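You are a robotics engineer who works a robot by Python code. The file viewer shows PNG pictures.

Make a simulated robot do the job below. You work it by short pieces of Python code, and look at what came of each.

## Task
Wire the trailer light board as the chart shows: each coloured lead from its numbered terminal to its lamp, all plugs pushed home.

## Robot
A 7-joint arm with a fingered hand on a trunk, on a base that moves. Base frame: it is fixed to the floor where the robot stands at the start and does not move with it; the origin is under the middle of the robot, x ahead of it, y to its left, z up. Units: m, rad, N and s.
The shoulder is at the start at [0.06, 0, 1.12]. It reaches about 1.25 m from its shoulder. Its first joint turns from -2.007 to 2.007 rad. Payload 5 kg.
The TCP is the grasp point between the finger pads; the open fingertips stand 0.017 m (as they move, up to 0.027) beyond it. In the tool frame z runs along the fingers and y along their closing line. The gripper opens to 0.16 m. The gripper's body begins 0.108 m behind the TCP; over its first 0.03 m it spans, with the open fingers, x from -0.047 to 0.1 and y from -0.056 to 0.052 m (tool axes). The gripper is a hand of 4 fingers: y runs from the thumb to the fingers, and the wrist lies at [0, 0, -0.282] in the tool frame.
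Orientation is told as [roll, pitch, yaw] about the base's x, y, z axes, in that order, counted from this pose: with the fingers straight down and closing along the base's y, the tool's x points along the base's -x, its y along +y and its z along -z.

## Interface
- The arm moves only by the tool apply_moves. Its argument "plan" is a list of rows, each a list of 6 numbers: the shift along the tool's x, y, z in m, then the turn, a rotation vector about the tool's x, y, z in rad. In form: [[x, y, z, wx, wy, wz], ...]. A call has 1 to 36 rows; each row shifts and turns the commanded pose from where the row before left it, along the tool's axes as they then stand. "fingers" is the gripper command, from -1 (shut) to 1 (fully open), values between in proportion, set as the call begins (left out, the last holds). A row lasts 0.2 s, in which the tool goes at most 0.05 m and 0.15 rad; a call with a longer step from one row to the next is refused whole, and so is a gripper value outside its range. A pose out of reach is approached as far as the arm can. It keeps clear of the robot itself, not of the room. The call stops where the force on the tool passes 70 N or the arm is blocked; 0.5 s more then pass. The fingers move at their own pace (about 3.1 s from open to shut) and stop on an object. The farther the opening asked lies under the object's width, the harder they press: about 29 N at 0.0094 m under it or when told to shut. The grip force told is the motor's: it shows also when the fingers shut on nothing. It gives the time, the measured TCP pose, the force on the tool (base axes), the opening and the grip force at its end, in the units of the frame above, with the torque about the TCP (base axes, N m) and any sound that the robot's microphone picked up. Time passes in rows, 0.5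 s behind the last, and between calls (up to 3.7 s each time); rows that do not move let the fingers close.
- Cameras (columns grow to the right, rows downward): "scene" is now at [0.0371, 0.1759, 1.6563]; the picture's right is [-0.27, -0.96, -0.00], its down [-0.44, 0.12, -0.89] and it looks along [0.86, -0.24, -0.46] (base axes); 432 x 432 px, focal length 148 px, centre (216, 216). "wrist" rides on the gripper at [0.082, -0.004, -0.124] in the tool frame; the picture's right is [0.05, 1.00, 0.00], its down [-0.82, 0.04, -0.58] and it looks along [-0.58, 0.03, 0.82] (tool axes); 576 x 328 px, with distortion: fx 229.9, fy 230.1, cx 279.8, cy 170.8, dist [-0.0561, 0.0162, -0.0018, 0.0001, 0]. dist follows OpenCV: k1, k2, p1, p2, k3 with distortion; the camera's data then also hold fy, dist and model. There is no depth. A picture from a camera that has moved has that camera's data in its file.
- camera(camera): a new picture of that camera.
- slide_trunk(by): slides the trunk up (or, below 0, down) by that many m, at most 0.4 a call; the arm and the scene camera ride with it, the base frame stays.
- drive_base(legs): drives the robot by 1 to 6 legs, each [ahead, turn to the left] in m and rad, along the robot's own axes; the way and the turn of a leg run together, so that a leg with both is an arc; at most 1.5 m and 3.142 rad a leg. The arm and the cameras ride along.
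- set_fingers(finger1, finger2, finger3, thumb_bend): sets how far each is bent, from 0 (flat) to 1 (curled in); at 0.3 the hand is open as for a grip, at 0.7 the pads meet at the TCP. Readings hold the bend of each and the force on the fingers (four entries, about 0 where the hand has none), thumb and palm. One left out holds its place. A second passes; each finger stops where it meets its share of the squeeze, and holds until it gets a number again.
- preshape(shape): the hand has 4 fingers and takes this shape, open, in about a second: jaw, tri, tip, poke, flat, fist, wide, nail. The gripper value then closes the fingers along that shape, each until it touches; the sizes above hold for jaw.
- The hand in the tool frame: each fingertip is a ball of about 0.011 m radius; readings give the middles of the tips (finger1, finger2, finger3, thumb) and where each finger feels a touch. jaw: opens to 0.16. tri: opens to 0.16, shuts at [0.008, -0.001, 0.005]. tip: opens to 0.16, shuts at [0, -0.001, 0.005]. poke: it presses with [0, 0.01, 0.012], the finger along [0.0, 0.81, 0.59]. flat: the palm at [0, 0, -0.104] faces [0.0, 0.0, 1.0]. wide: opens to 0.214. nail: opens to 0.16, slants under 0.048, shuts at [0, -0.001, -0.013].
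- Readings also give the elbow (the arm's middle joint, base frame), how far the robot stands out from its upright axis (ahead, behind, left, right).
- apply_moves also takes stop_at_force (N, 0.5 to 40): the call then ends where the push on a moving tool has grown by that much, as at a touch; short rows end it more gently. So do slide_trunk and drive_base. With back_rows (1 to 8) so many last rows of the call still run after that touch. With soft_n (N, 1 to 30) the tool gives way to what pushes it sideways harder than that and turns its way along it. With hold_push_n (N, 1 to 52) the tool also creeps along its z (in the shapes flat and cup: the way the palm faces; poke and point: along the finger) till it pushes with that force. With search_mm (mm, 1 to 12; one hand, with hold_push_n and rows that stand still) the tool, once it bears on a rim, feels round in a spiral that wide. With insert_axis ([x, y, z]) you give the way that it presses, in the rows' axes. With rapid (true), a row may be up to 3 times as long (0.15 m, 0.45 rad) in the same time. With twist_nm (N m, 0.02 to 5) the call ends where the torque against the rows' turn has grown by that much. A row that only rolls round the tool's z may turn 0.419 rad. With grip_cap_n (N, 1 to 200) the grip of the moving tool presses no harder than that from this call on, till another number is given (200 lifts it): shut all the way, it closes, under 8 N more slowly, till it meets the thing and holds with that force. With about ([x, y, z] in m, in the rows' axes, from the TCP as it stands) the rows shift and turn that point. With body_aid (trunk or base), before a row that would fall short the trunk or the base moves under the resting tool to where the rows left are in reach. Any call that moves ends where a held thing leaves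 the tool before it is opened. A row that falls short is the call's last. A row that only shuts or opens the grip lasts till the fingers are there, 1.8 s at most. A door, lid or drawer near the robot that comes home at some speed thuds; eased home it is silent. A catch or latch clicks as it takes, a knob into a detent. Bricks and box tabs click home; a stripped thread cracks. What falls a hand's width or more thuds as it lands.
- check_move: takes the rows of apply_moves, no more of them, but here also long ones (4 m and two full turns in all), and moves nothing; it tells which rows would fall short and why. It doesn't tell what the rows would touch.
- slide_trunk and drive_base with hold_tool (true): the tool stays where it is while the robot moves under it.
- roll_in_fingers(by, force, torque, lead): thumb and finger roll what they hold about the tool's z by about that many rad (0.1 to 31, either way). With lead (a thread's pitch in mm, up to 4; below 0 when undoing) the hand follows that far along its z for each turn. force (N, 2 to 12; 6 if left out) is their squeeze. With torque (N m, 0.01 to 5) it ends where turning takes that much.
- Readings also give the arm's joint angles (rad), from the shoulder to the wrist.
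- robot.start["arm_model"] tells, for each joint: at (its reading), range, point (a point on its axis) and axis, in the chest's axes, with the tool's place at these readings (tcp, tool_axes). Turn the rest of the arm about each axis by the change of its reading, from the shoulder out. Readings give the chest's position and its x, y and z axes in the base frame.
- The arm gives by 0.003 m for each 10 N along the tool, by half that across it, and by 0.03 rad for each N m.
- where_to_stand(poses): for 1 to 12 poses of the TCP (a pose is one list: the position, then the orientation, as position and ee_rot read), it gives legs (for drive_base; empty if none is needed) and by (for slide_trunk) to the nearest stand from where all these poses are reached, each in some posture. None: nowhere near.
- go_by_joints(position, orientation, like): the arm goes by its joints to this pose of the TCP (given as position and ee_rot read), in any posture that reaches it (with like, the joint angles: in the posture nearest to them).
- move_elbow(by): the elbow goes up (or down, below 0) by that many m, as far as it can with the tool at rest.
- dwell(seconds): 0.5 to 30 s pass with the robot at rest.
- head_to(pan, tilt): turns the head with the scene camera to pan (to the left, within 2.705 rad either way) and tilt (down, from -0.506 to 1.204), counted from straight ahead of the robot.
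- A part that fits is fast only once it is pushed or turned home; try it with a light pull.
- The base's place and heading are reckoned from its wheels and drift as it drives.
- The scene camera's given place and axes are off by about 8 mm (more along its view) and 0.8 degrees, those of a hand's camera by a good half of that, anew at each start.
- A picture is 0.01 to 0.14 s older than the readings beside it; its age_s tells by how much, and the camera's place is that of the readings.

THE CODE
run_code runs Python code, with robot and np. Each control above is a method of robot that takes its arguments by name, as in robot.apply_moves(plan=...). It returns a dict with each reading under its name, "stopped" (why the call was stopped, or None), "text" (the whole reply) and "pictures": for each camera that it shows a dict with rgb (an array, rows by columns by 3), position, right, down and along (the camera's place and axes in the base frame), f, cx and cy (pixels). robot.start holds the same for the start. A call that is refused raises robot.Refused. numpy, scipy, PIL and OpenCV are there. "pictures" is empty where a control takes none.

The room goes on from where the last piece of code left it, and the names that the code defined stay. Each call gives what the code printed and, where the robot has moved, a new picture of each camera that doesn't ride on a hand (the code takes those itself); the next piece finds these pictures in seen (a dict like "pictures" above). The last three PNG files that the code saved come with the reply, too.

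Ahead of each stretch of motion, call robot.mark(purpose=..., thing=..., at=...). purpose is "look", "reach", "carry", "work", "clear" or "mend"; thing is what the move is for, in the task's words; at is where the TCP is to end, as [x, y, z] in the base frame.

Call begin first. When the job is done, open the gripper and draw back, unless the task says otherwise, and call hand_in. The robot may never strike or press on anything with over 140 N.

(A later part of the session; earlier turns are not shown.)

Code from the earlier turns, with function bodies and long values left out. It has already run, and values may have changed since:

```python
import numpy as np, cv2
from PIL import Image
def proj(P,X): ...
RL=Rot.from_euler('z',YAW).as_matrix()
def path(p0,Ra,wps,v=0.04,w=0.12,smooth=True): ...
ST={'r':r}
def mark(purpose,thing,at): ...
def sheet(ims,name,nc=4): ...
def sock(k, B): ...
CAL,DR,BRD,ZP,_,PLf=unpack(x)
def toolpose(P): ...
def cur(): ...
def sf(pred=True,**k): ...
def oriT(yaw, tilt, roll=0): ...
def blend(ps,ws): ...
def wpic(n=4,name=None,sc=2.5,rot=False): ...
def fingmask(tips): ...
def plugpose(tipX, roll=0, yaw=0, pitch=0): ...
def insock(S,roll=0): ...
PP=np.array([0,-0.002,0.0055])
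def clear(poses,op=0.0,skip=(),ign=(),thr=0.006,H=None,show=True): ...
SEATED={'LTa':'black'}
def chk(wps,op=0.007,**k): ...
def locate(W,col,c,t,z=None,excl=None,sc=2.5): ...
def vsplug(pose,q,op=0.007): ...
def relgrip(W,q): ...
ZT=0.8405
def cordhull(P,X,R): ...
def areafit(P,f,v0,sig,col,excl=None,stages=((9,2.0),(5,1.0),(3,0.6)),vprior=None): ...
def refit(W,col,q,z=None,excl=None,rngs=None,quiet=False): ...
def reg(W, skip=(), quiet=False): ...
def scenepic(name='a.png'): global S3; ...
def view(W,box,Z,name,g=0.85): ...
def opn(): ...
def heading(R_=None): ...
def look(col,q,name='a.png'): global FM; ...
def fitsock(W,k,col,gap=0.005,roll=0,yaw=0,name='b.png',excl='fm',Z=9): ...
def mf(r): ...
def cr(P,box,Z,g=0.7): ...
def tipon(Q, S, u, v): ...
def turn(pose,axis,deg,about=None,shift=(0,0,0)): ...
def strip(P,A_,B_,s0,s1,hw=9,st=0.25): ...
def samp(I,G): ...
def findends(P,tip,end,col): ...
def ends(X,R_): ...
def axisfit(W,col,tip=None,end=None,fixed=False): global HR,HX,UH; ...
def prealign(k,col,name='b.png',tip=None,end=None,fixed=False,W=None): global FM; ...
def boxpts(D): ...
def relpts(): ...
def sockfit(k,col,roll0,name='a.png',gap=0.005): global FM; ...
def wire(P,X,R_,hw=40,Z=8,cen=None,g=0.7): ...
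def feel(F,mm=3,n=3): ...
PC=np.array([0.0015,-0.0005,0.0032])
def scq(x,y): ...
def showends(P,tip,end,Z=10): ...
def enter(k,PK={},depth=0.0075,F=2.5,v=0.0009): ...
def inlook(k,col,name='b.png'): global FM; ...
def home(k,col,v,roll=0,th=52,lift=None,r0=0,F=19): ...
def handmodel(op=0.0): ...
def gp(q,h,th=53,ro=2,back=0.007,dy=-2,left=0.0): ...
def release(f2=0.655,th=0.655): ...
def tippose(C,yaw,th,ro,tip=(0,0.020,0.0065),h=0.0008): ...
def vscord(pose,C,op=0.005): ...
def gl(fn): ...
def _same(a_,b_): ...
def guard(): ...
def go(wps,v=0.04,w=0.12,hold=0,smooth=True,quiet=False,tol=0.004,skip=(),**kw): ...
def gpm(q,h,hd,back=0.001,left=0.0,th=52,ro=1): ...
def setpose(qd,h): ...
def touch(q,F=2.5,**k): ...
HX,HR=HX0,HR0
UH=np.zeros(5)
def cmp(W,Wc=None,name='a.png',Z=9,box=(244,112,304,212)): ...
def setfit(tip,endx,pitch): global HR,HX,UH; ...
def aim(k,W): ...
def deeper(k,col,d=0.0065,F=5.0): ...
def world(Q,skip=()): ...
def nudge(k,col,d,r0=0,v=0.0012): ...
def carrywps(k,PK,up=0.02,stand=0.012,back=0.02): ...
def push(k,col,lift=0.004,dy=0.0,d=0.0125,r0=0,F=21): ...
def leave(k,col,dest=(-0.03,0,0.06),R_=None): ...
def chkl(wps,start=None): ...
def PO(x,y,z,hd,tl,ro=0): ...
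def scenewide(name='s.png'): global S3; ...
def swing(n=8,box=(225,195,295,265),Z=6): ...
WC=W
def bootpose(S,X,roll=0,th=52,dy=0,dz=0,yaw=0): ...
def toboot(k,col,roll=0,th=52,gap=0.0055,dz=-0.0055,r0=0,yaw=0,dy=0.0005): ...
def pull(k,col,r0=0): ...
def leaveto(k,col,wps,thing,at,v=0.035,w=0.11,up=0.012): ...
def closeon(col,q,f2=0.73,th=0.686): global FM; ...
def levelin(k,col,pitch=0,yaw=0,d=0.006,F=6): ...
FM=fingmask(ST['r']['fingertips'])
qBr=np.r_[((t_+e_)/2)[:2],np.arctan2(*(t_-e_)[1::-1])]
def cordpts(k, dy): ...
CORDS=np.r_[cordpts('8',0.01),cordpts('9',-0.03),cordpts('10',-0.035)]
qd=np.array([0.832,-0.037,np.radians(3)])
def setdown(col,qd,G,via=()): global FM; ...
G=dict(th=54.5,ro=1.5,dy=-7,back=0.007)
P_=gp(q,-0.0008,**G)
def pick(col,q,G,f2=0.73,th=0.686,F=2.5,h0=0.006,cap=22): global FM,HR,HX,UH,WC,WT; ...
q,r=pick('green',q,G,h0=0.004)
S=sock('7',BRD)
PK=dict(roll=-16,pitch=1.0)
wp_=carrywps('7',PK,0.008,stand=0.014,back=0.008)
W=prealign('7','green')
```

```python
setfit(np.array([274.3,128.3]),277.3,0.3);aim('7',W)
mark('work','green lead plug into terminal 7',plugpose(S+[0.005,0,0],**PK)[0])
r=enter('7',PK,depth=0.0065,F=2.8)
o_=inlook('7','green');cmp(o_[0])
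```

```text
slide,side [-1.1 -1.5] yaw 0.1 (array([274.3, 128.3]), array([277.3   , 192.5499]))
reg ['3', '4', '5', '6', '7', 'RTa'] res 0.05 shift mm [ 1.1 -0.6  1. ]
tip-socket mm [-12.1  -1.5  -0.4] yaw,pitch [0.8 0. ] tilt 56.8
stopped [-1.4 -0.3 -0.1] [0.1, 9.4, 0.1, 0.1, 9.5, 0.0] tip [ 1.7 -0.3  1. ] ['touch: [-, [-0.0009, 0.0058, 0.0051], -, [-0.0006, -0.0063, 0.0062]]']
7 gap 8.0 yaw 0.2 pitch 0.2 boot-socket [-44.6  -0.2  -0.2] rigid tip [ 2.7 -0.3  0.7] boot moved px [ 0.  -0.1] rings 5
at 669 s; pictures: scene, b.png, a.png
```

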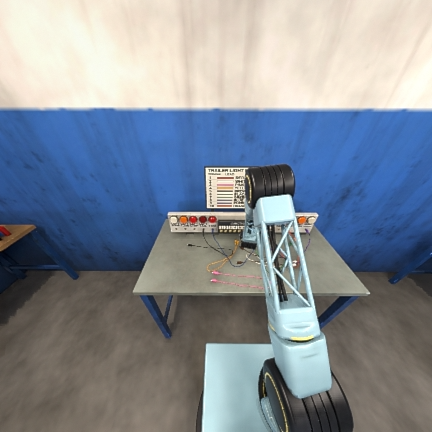

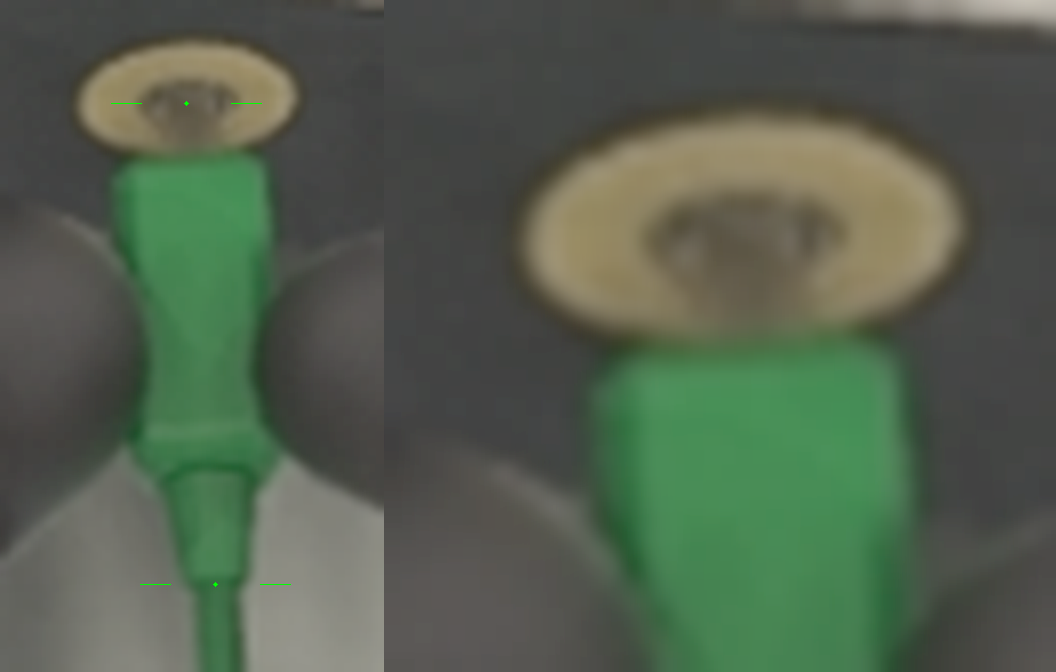

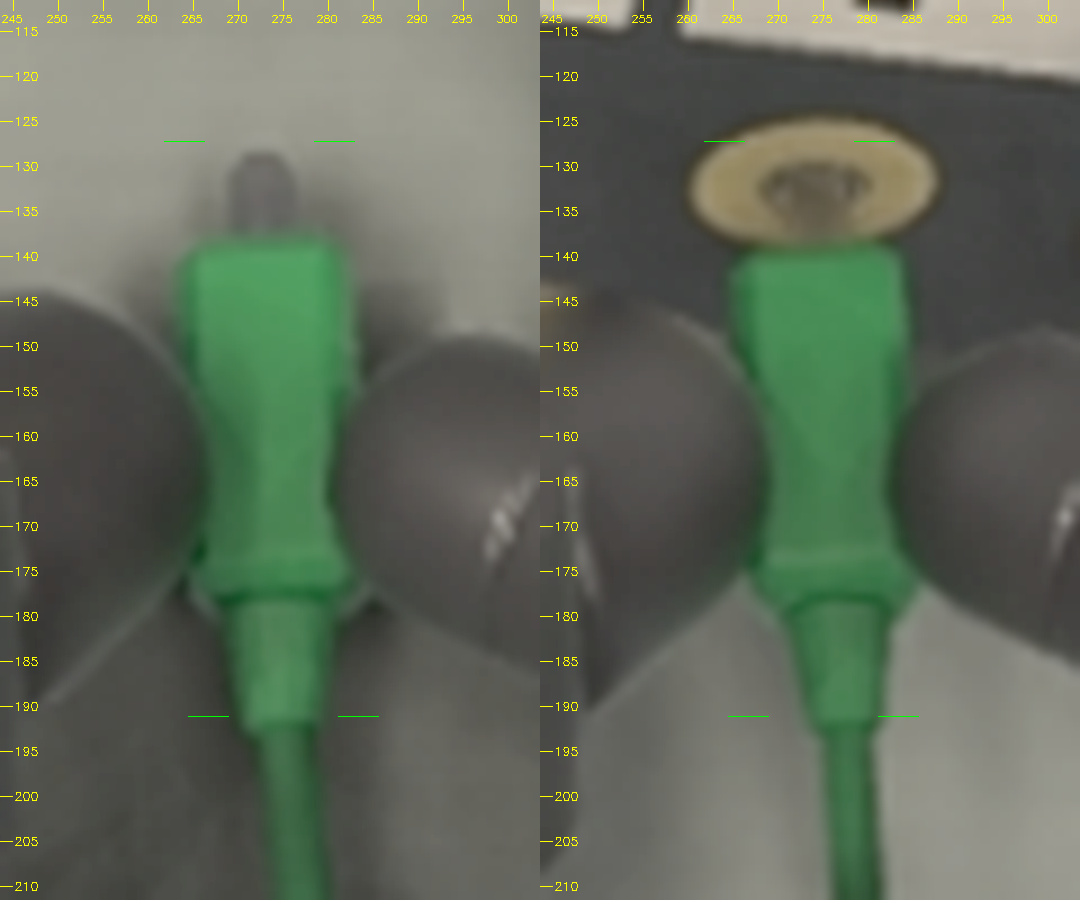

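```python
r,gap=levelin('7','green',0.0,0,0.006,5.5)
if gap<0.0066 and r['finger forces'][1]>2:v=toboot('7','green',roll=-25,gap=max(gap,0.0055),dz=-0.0052,r0=-12)
```

```text
stopped [-2.1 -1.   0. ] [0.0, 4.5, 0.1, 0.0, 2.9, 0.1] ['touch: [-, [-0.0008, 0.003, 0.0054], -, [-0.0027, -0.0095, 0.0061]]']
7 gap 1.8 yaw 3.7 pitch 0.2 boot-socket [-38.3  -2.5  -0.2] rigid tip [ 5.2 -0.7  0.7] boot moved px [ 2.6 -5.5] rings 5
[0.2 0.  0.7] [0.1, 0.0, 0.1, 0.0, 0.1, 0.0] 0.66 0.639
7 gap 3.8 yaw,pitch,roll [  6.3  24.8 -13.9] side 0.6 rms 0.1 dil 0.36 PC-S [-39.    1.6  -5.8] rings 5
at 673 s; pictures: scene, b.png, a.png
```

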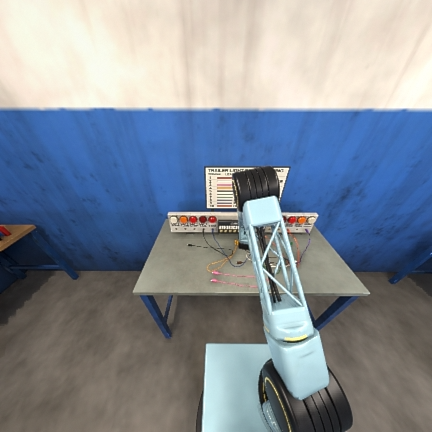

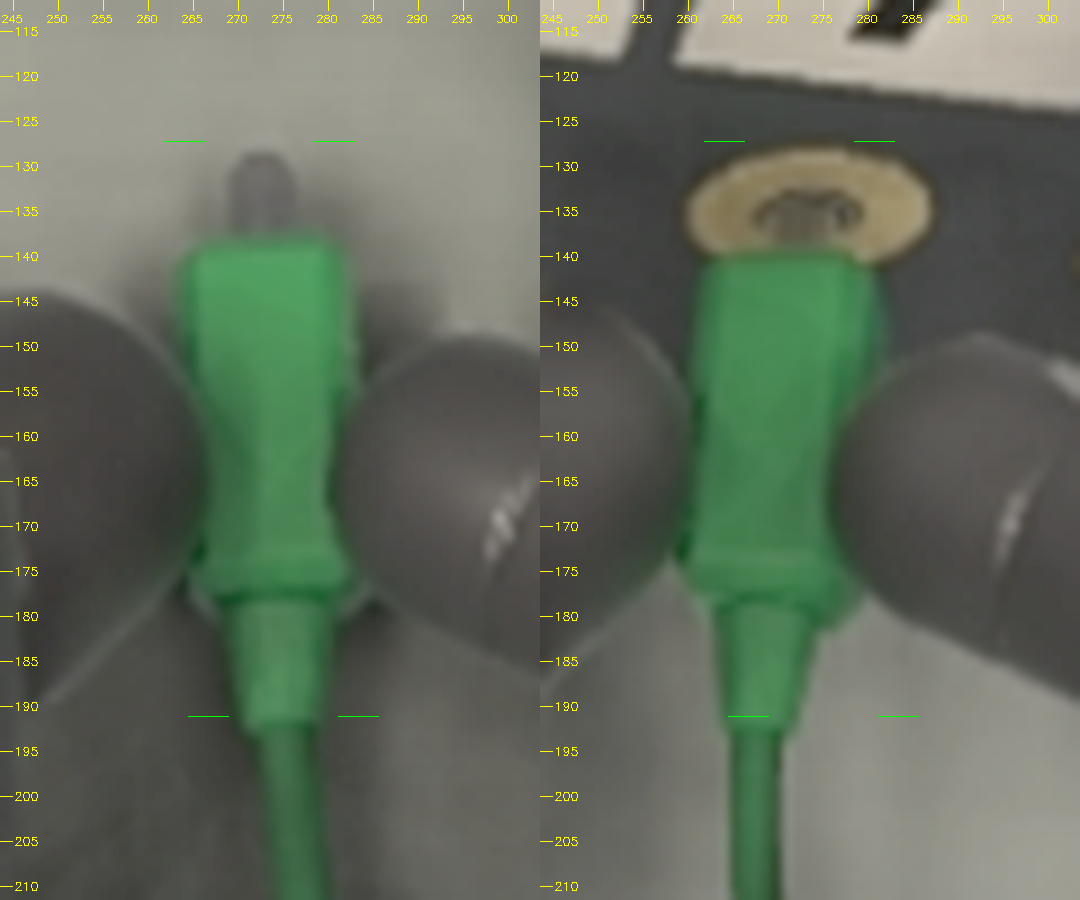

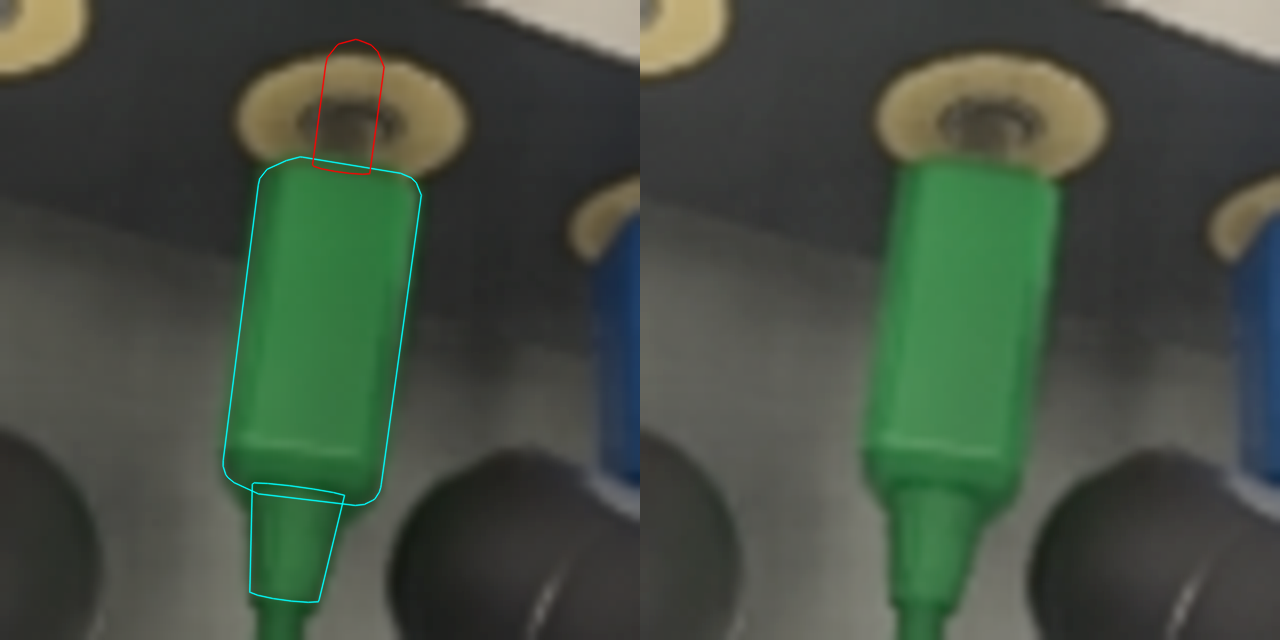

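```python
def pitchview(k,col,roll0,pts=(-4,3,10),gap=0.0055,name='a.png'):
    global FM
    FM=fingmask(ST['r']['fingertips']);W_=wpic(6);Q,pose,o=reg(W_,skip=(k,),quiet=True);S_=sock(k,BRD);fS=insock(S_,roll0);ims=[]
    for pt_ in pts:
        fp=lambda u:fS(np.array([u[0],u[1],np.radians(pt_),u[2],0,0]))
        u,rms,dl=areafit(Q,fp,np.array([gap,0,0]),[.005,.15,.25],col,FM);X_,R_=fp(u)
        print(pt_,'gap',round(u[0]*1e3,1),'yaw,roll',(np.degrees(u[1:])+[0,roll0]).round(1),round(rms,3),round(dl,2),'boot-PC',((X_-R_[:,0]*0.018-pose[0]-pose[1]@PC)*1e3).round(1))
        ims.append(wire(Q,X_,R_,hw=40,Z=10,cen=proj(Q,S_-[0.02,0,0])[0])[:,170:630])
    sheet(ims,name)
pitchview('7','green',-20)
```

```text
-4 gap 7.2 yaw,roll [ -8.1 -14.7] 0.175 -0.2 boot-PC [1.3 3.7 8.4]
3 gap 5.9 yaw,roll [ -5.1 -11.2] 0.167 -0.22 boot-PC [2.4 1.6 3.8]
10 gap 4.9 yaw,roll [-2.1 -9.7] 0.156 -0.13 boot-PC [ 3.8 -0.4 -0.5]
at 673 s; pictures: a.png
```

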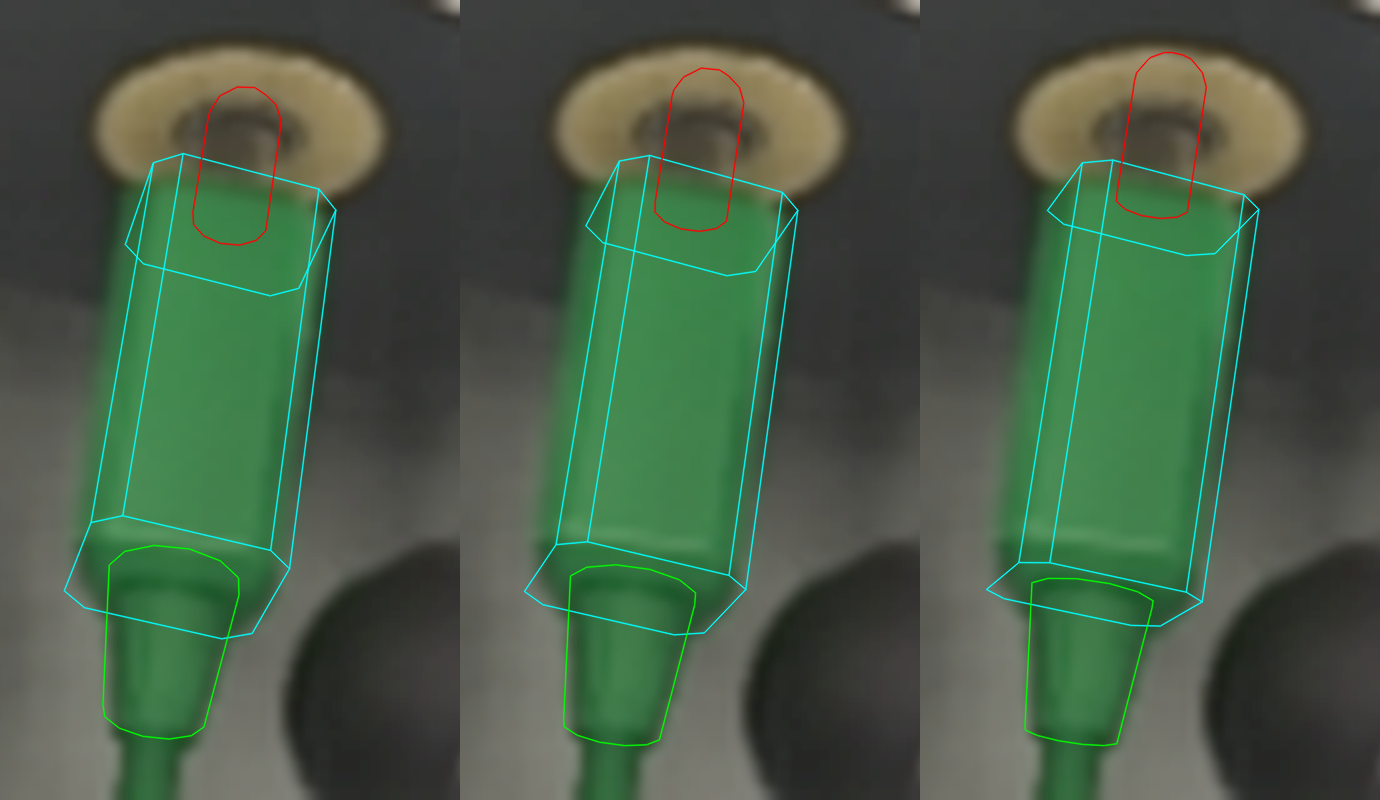

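```python
pa,Ra_=cur();go([(pa+[0,0.0005,0.0036],Ra_)],smooth=False,quiet=True,tol=0.008)
r=sf(finger2=0.745,thumb_bend=0.70)
mark('work','green lead plug home in terminal 7',cur()[0]+[0.007,0,0.001])
r,v,snap=push('7','green',lift=0.0008,dy=-0.0008,r0=-28,d=0.0135)
```

```text
t 675.2 p [ 0.8429 -0.0421  0.8934] F [-2.8  0.8  0.3] gap 0.1303 grip 11.2 ff [0.1, 10.8, 0.1, 0.0, 11.7, 0.0] q [-0.297, 0.719, -0.281, 2.119, 0.377, -0.611, 1.101] stop None ['mean force: [-0.78, -1.76, 0.0]', 'touch: [-, [0.004, 0.0055, 0.0093], -, [0.0043, -0.0066, 0.0102]]', 'stops so far: 1, the hardest at 83 N']
   [[0.0295, 0.126, -0.017], [-0.0004, 0.0098, 0.0022], [-0.0295, -0.0262, -0.0535], [0.0006, -0.0147, 0.0065]] [0.0, 0.71, 1.0, 0.36]
SNAP [-20.5   1.6   0. ] [0.1, 14.9, 0.0, 0.0, 18.9, 0.0] False ['touch: [-, [0.004, 0.0057, 0.0081], -, [0.0034, -0.0061, 0.0102]]', 'heard: snap']
7 gap 0.9 yaw,pitch,roll [ -1.8  -0.6 -31.1] side 0.2 rms 0.07 dil 0.38 PC-S [-33.8   0.5  -2.7] rings 4
at 678 s; pictures: scene, a.png
```

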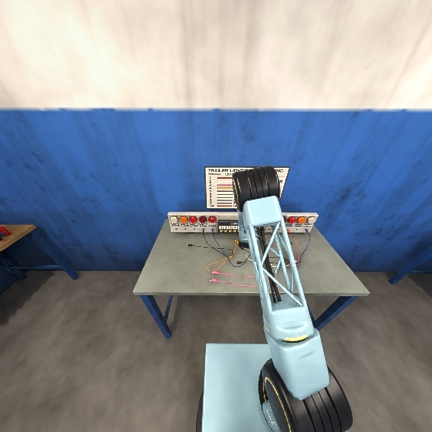

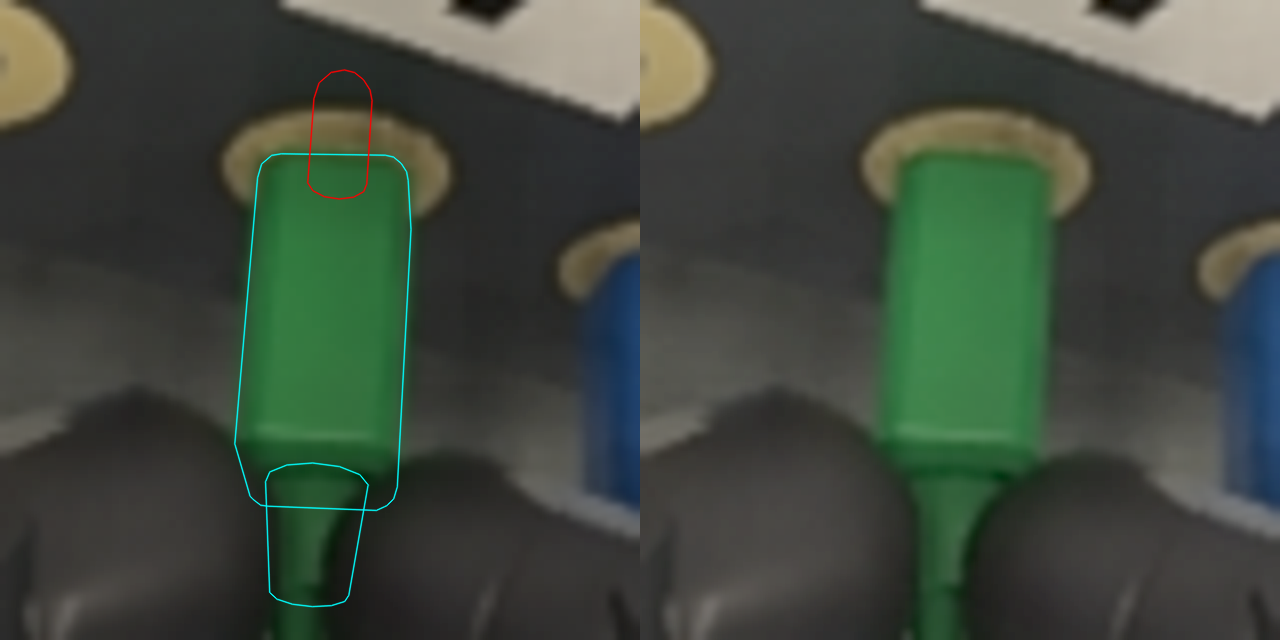

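```python
r,v=pull('7','green',-30);SEATED['7']='green'
A_=scq(1248,308);print(A_);q=np.r_[A_,np.radians(-25)]
G=dict(th=54.5,ro=2,dy=-6,back=0.007)
P_=gp(q,0.07,**G);P_=(P_[0]+[-0.012,0.005,0],P_[1]);pa,Ra_=cur()
wp_=[(np.array([0.81,-0.11,0.955]),oriT(-8,53,-10)),(np.array([0.79,-0.26,0.955]),P_[1]),P_]
clear(path(pa+[-0.02,0,0.03],Ra_,wp_),0.007,thr=0.02)
leaveto('7','green',wp_,'green lead second plug',gp(q,0,**G)[0]);W=wpic(4,'w.png');scenepic('s.png')
```

```text
pull [ 2.5 -0.4  0.4] [0.0, 4.4, 0.0, 0.0, 5.5, 0.0] []
7 gap 0.7 yaw,pitch,roll [ -1.1   3.5 -30.7] side 0.2 rms 0.07 dil 0.51 PC-S [-35.6   0.1  -2. ] rings 4
[ 0.8021 -0.3495]
clearance mm {'th/plugs': (8.0, 0)}
t 683.7 p [ 0.7771 -0.3417  0.9269] F [ 0.4 -0.9  0.4] gap 0.1413 grip 0.1 ff [0.0, 0.0, 0.0, 0.0, 0.0, 0.1] q [0.333, 0.632, -0.112, 2.112, 0.07, -0.55, 1.662] stop None ["joints allow a turn about the tool's z of: [3.316, -5.585]", 'stops so far: 1, the hardest at 83 N']
  est [ 0.778  -0.3414  0.9262] err [-0.0017 -0.0006 -0.0002] 0.0019
at 684 s; pictures: scene, a.png, w.png, s.png
```

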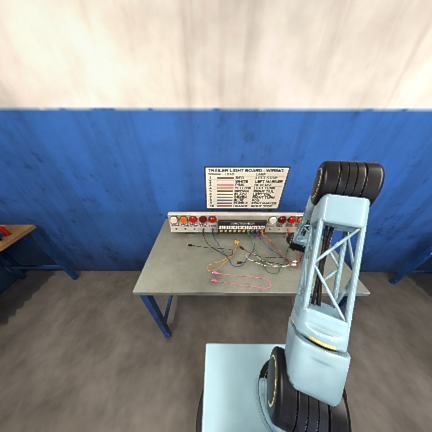

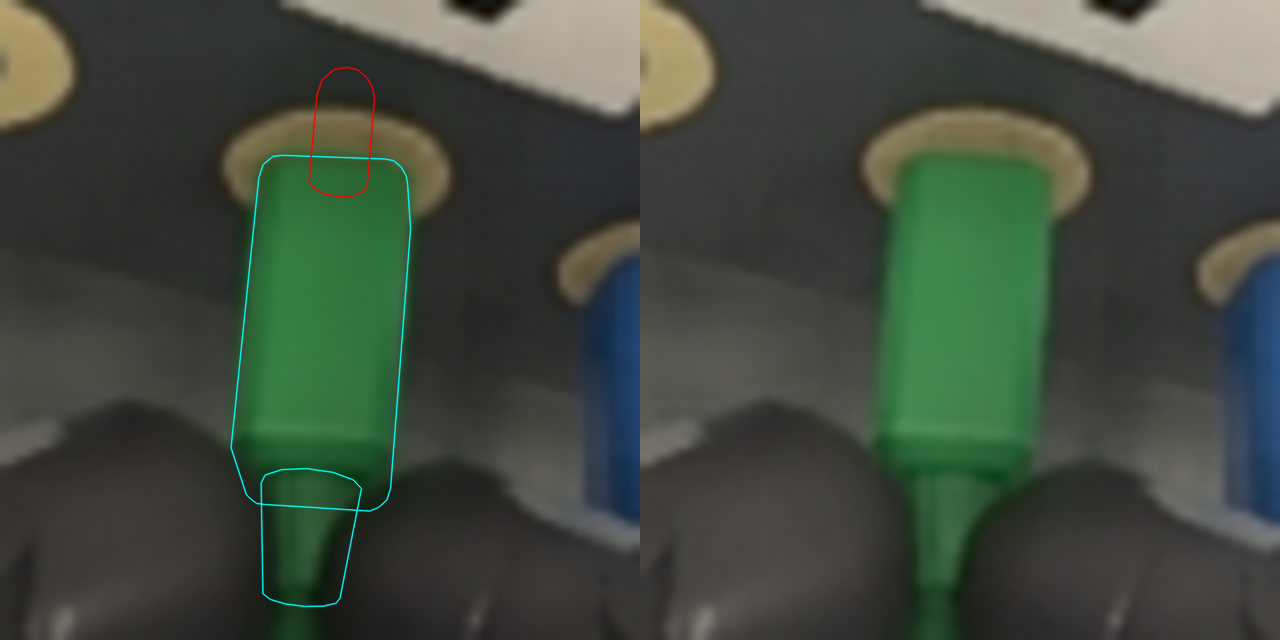

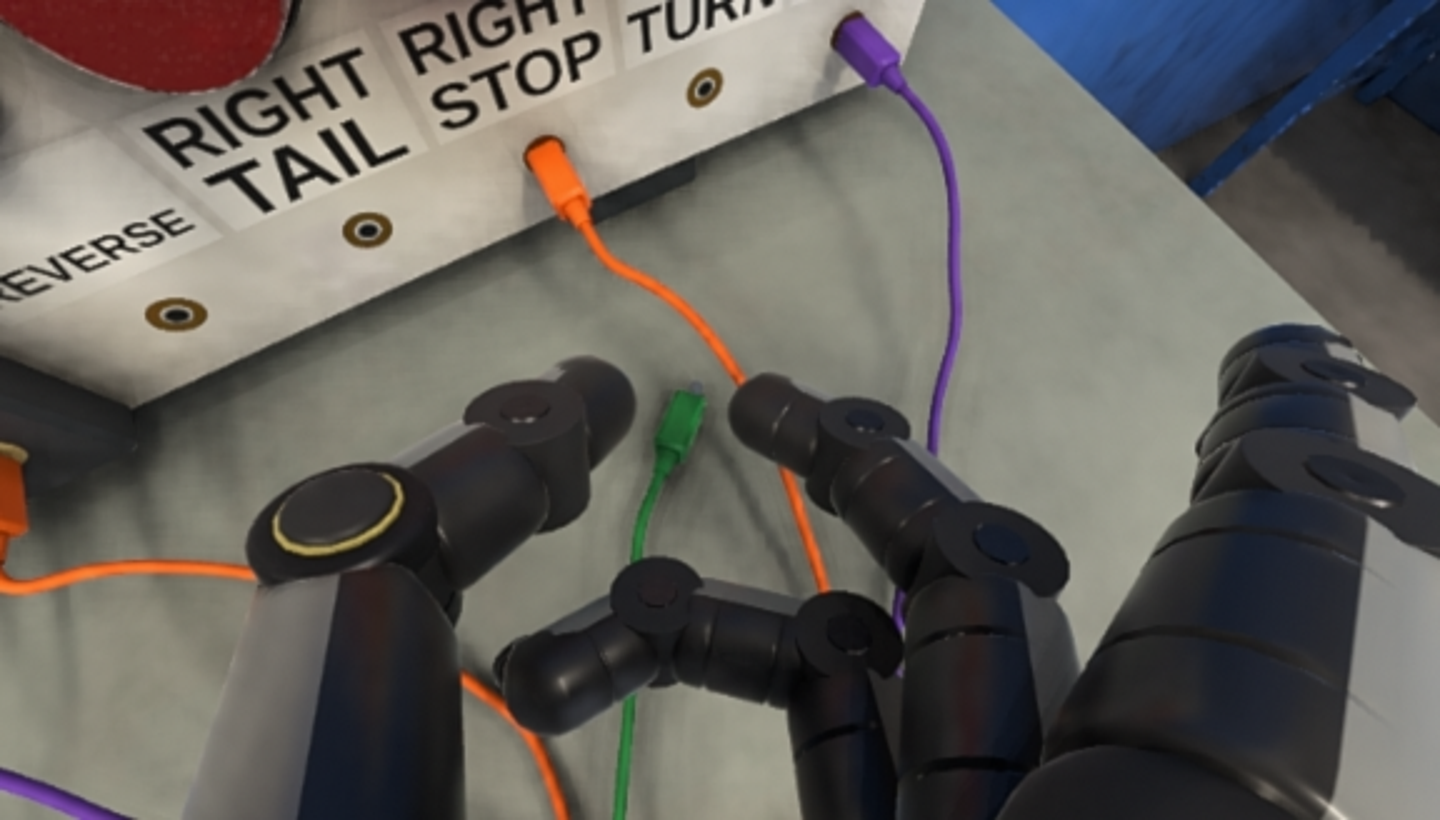

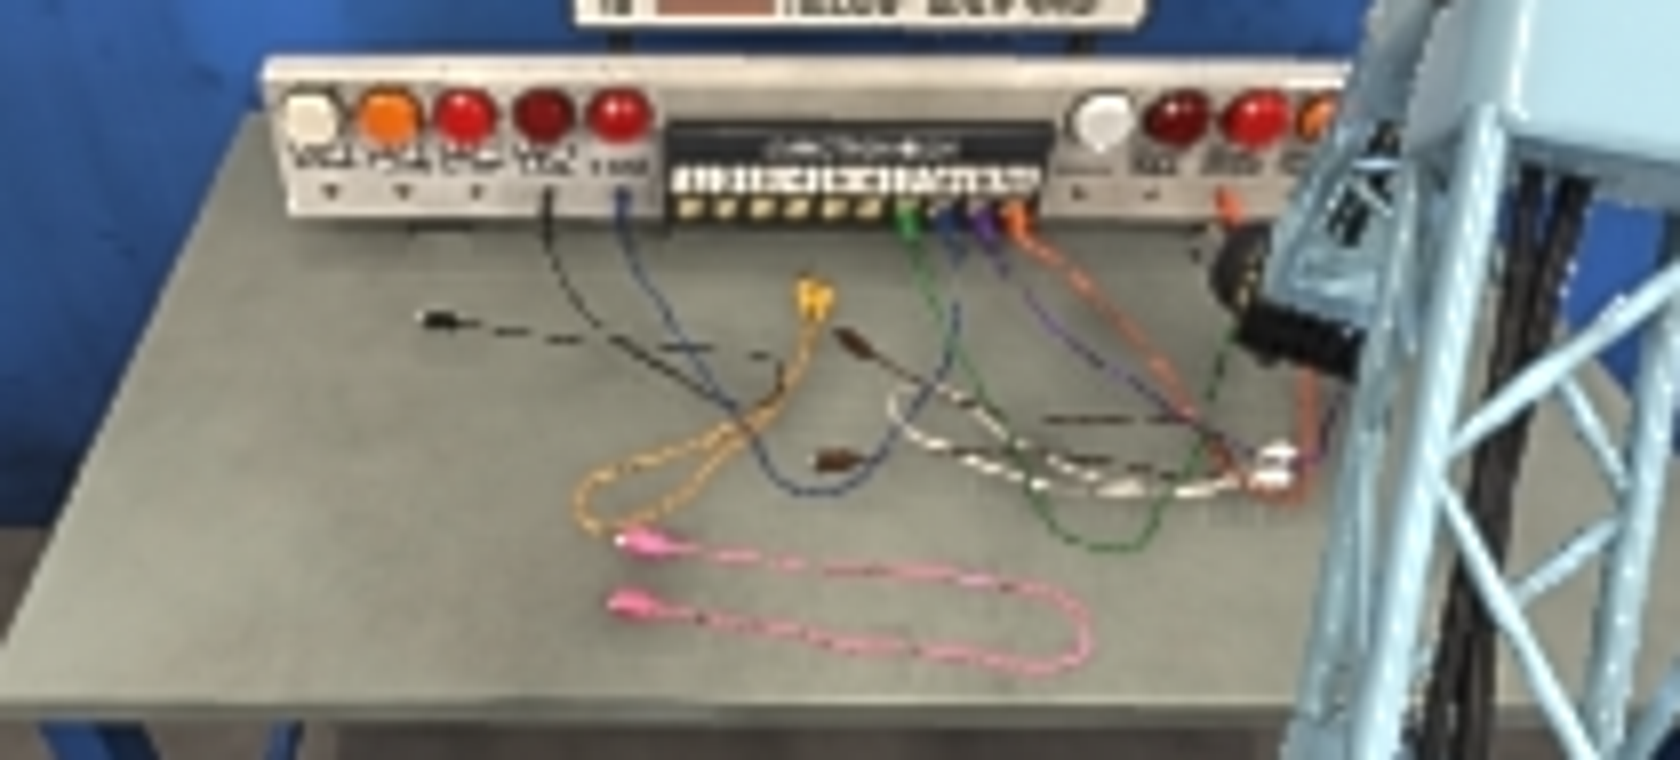

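```python
FM=fingmask(ST['r']['fingertips']);q,im=locate(W,'green',(681,424),(698,385),excl=FM)
go([gp(q,0.025,**G)],v=0.018,quiet=True)
W,q=look('green',q);view(W,(235,115,315,215),9,'b.png',0.6)
```

```text
green [ 0.8043 -0.3508] -50.1 rms 0.12 dil -0.17
green [ 0.8053 -0.3525] -47.5 rms 0.14 dil 0.16
pinch: ahead, left, above table mm [-9.   0.9 39.4] hand yaw -8.5
at 685 s; pictures: scene, a.png, b.png
```

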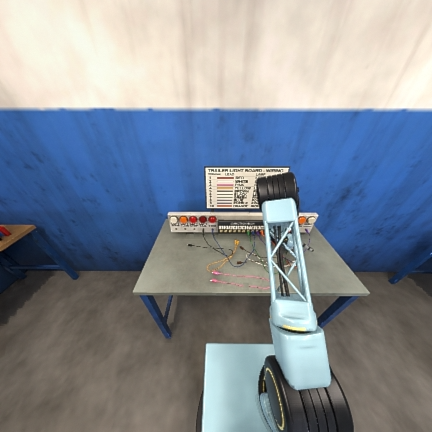

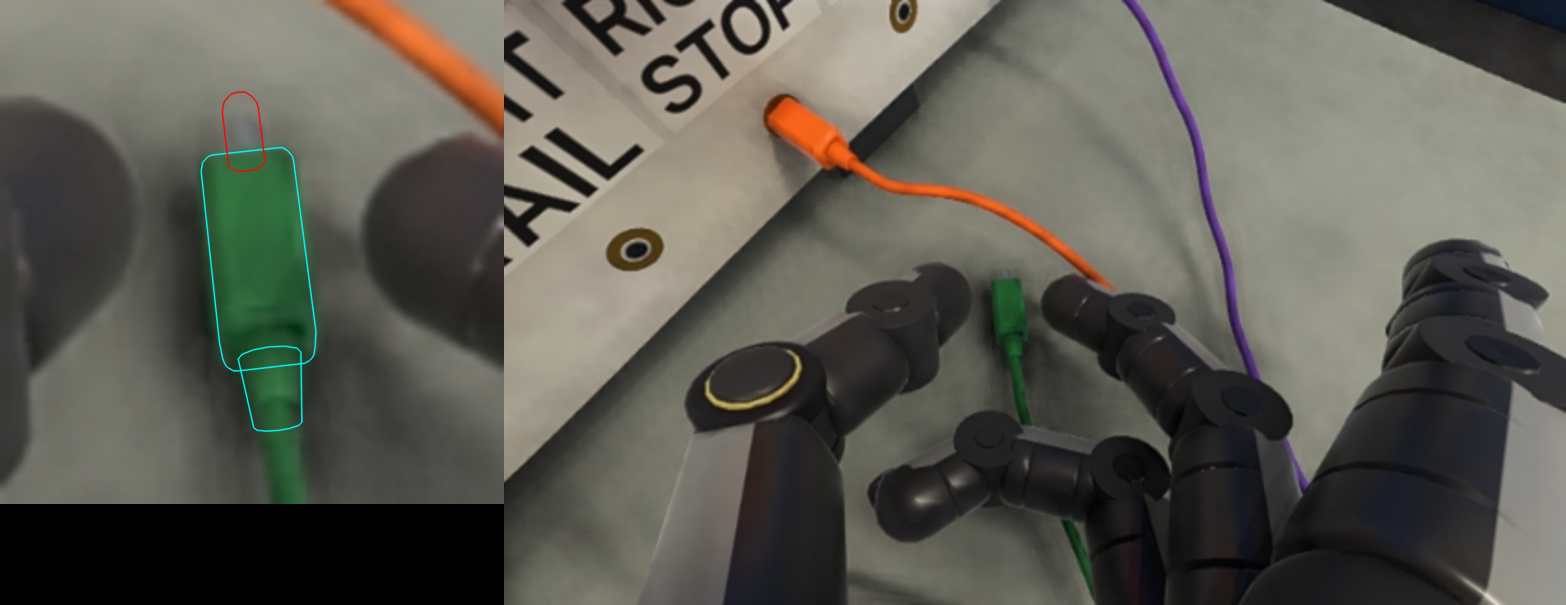

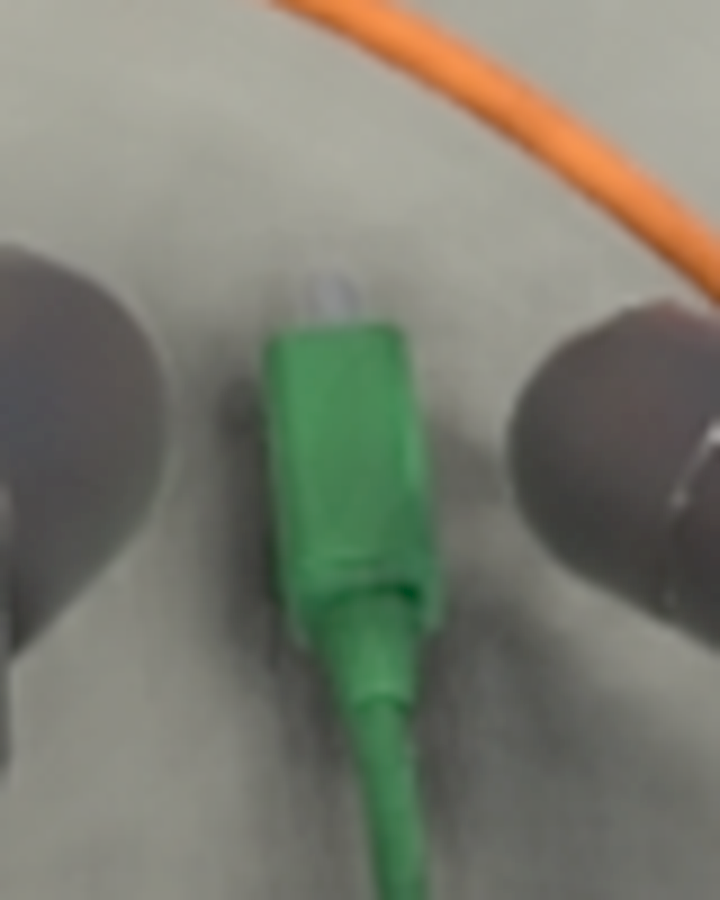

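```python
q[:2]-=0.0015*np.array([np.cos(q[2]),np.sin(q[2])])
q,r=pick('green',q,G,h0=0.004)
```

```text
green [ 0.8039 -0.3513] -46.3 rms 0.15 dil 0.31
pinch: ahead, left, above table mm [-8.2 -0.  16.5] hand yaw -7.6
touch 13.7 [0.0, 0.1, 0.0, 0.0, 0.7, 0.1] [0.2 0.6 0.3]
touch2 13.7 [0.1, 0.0, 0.0, 0.0, 0.7, 0.0] [0.9 0.  1.7]
t 690.2 p [ 0.7947 -0.3437  0.8574] F [ 0.1 -0.   0.2] gap 0.1322 grip 6.8 ff [0.1, 6.6, 0.0, 0.0, 6.7, 0.0] q [0.003, 0.838, -0.34, 1.974, 0.74, -0.518, 1.553] stop None ['mean force: [0.18, -0.11, 0.61]', 'touch: [-, [-0.0015, 0.0067, 0.0044], -, [-0.0002, -0.0064, 0.0066]]', 'stops so far: 1, the hardest at 83 N']
   [[0.0295, 0.126, -0.017], [-0.0004, 0.0148, 0.0057], [-0.0295, -0.0262, -0.0535], [0.0, -0.0159, 0.0041]] [0.0, 0.68, 1.0, 0.68]
pinch: ahead, left, above table mm [-7.9  2.2 13.2] hand yaw -8.1
green [ 0.8036 -0.3532] -44.3 rms 0.11 dil 0.24
ends [271.4 126.5] [278.1 189. ] len 62.85 slide,side [ 0.1 -0.1] yaw,pitch [-0.5 -1.6]
at 690 s; pictures: scene, a.png
```

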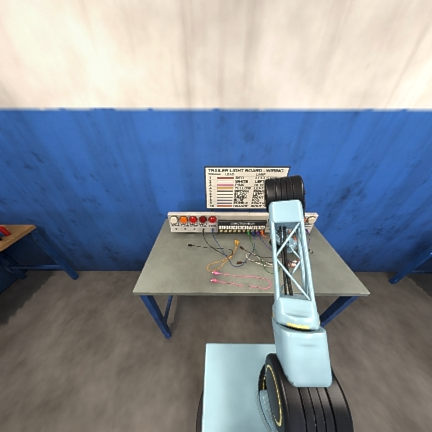

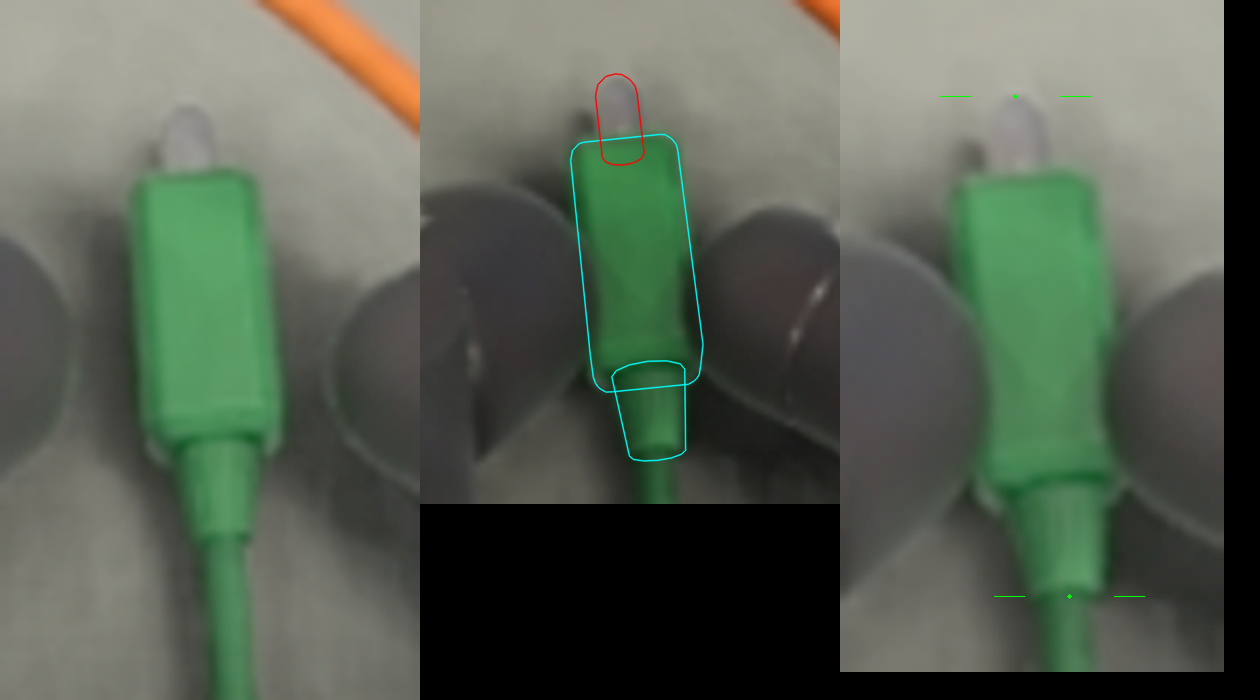

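```python
S=sock('RTu',BRD);PK=dict(pitch=0.5);wp_=carrywps('RTu',PK,0.018,stand=0.016,back=0.015);wp_[0]=(wp_[0][0]+[-0.003,0.003,0.012],wp_[0][1]);chk(wp_+[plugpose(S+[0.005,0,0],**PK)],op=0,v=0.014,w=0.08)
mark('carry','green lead plug to RIGHT TURN',plugpose(S+[0.005,0,0],**PK)[0])
r=go(wp_,v=0.014,w=0.08)
W=prealign('RTu','green');cmp(W)
```

```text
16 rows every row is in reach
clearance mm {'f2/table': (5.9, 0), 'f2/board': (13.8, 15), 'f3/table': (8.4, 0), 'th/table': (5.0, 0), 'th/board': (8.4, 15), 'th/plugs': (18.8, 15)}
t 693.8 p [ 0.8566 -0.4215  0.9035] F [-1.2  2.  -0.1] gap 0.1343 grip 6.7 ff [0.1, 6.7, 0.1, 0.1, 6.9, 0.1] q [0.834, 0.84, 0.274, 1.768, -0.855, -0.433, 1.932] stop None ['touch: [-, [-0.0001, 0.0044, 0.0047], -, [-0.0013, -0.0079, 0.0062]]', "joints allow a turn about the tool's z of: [4.014, -6.283]", 'stops so far: 1, the hardest at 83 N']
  est [ 0.857  -0.421   0.9039] err [-0.0007  0.0001 -0.0009] 0.0087
ends [270.  128.7] [273.7 189.9] len 61.29 slide,side [-0.1  2.2] yaw,pitch [-2.6 -5. ]
reg ['RTa', 'RTu'] res 0.03 shift mm [ 0.6 -1.8  0. ]
tip-socket mm [-16.2   1.2  -2.3] yaw,pitch [-1.9 -3. ] tilt 56.6
at 694 s; pictures: scene, b.png, a.png
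```

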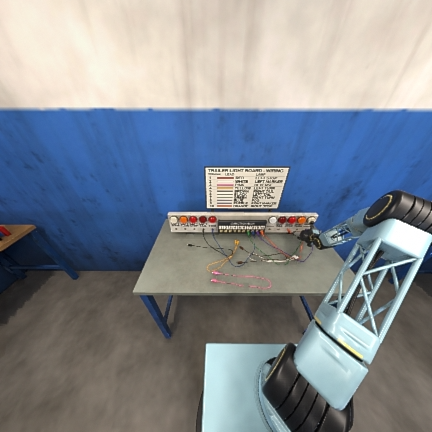

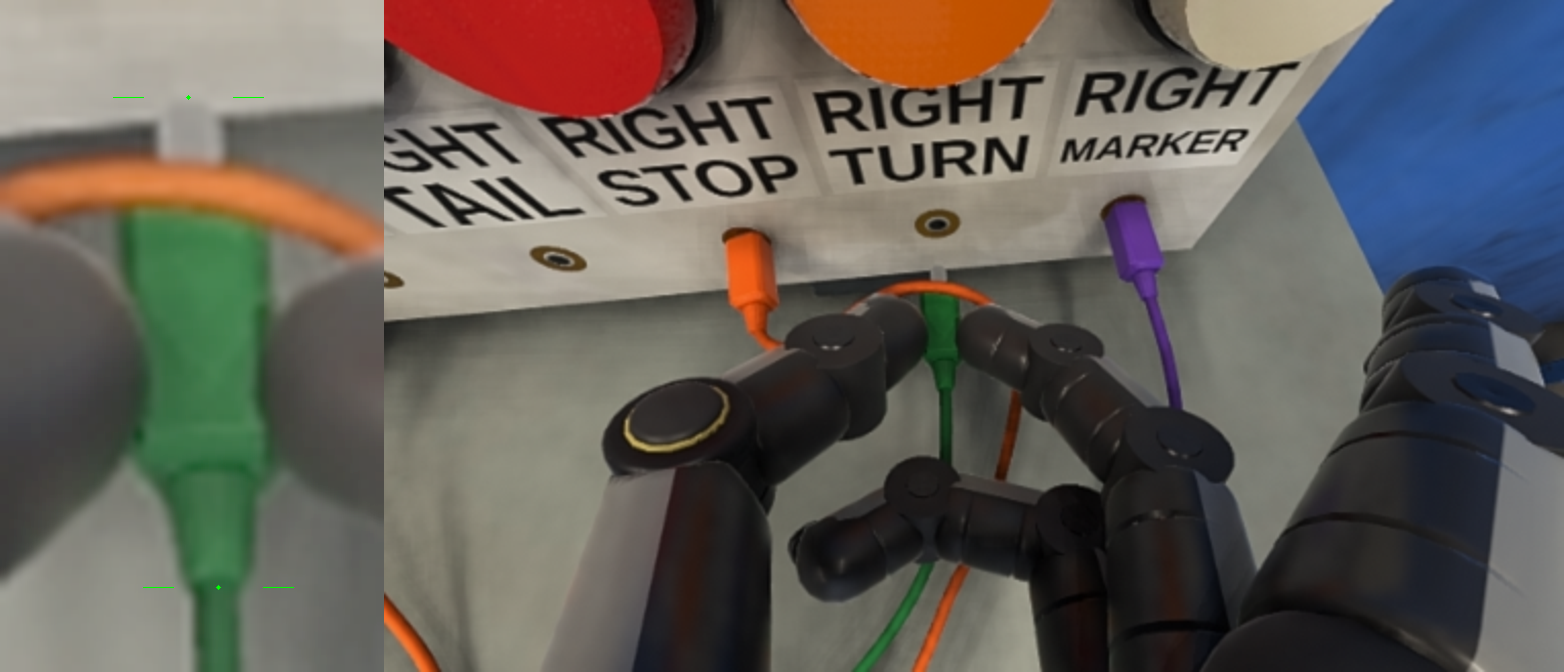

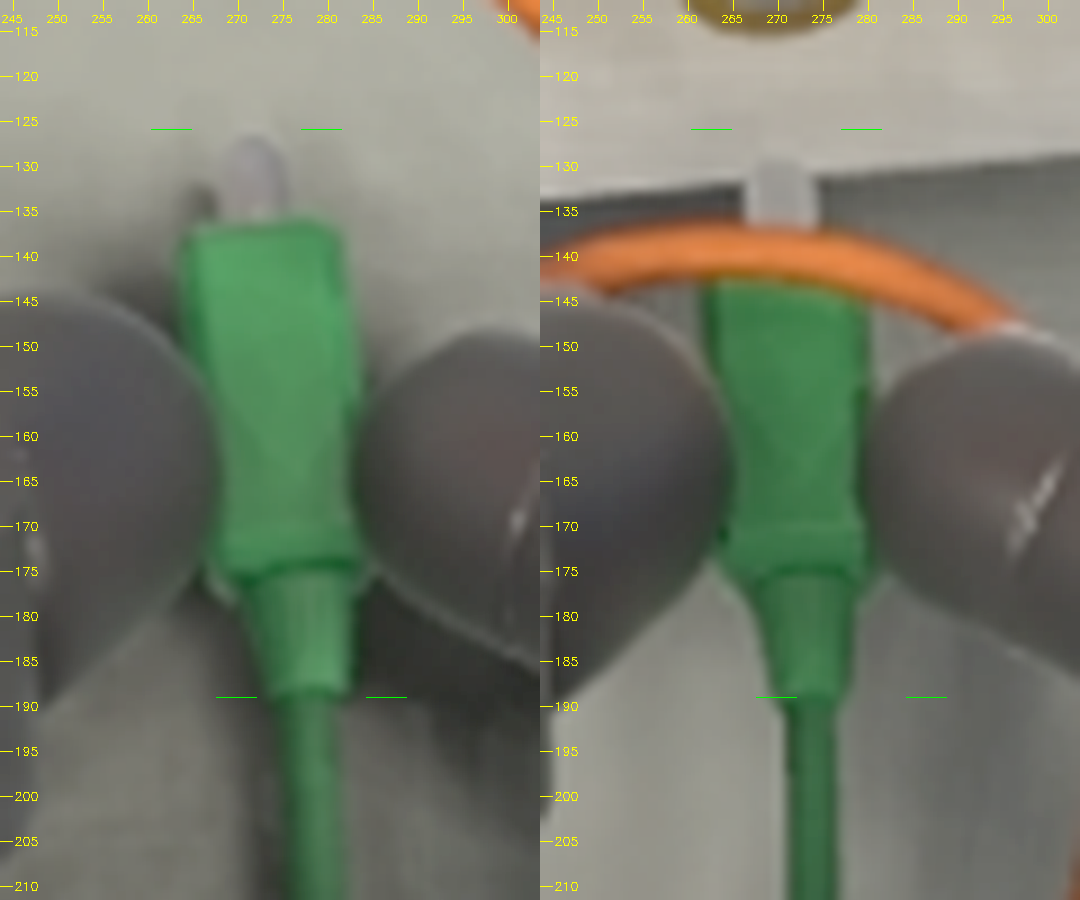

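```python
pa,Ra_=cur();wp_=[(pa+[-0.02,0.012,0],turn(cur(),'y',8)[1]),(np.array([0.785,-0.385,0.898]),turn(turn(cur(),'y',26),'z',-12)[1])]
chk(wp_,op=0,v=0.012,w=0.07)
mark('mend','green lead plug',wp_[-1][0]);r=go(wp_,v=0.012,w=0.07);W=wpic(4,'w.png')
```

```text
10 rows every row is in reach
clearance mm {}
t 696.2 p [ 0.7838 -0.3844  0.8974] F [0.7 0.8 0.1] gap 0.1343 grip 6.0 ff [0.0, 6.5, 0.0, 0.0, 6.5, 0.0] q [0.805, 0.712, 0.37, 1.813, -0.852, 0.169, 2.126] stop None ['touch: [-, [-0.0018, 0.0054, 0.0051], -, [-0.0009, -0.0082, 0.0058]]', "joints allow a turn about the tool's z of: [2.793, -5.411]", 'stops so far: 1, the hardest at 83 N']
  est [ 0.7848 -0.3845  0.8975] err [-0.0012  0.0006 -0.0006] 0.0042
at 696 s; pictures: scene, w.png
```

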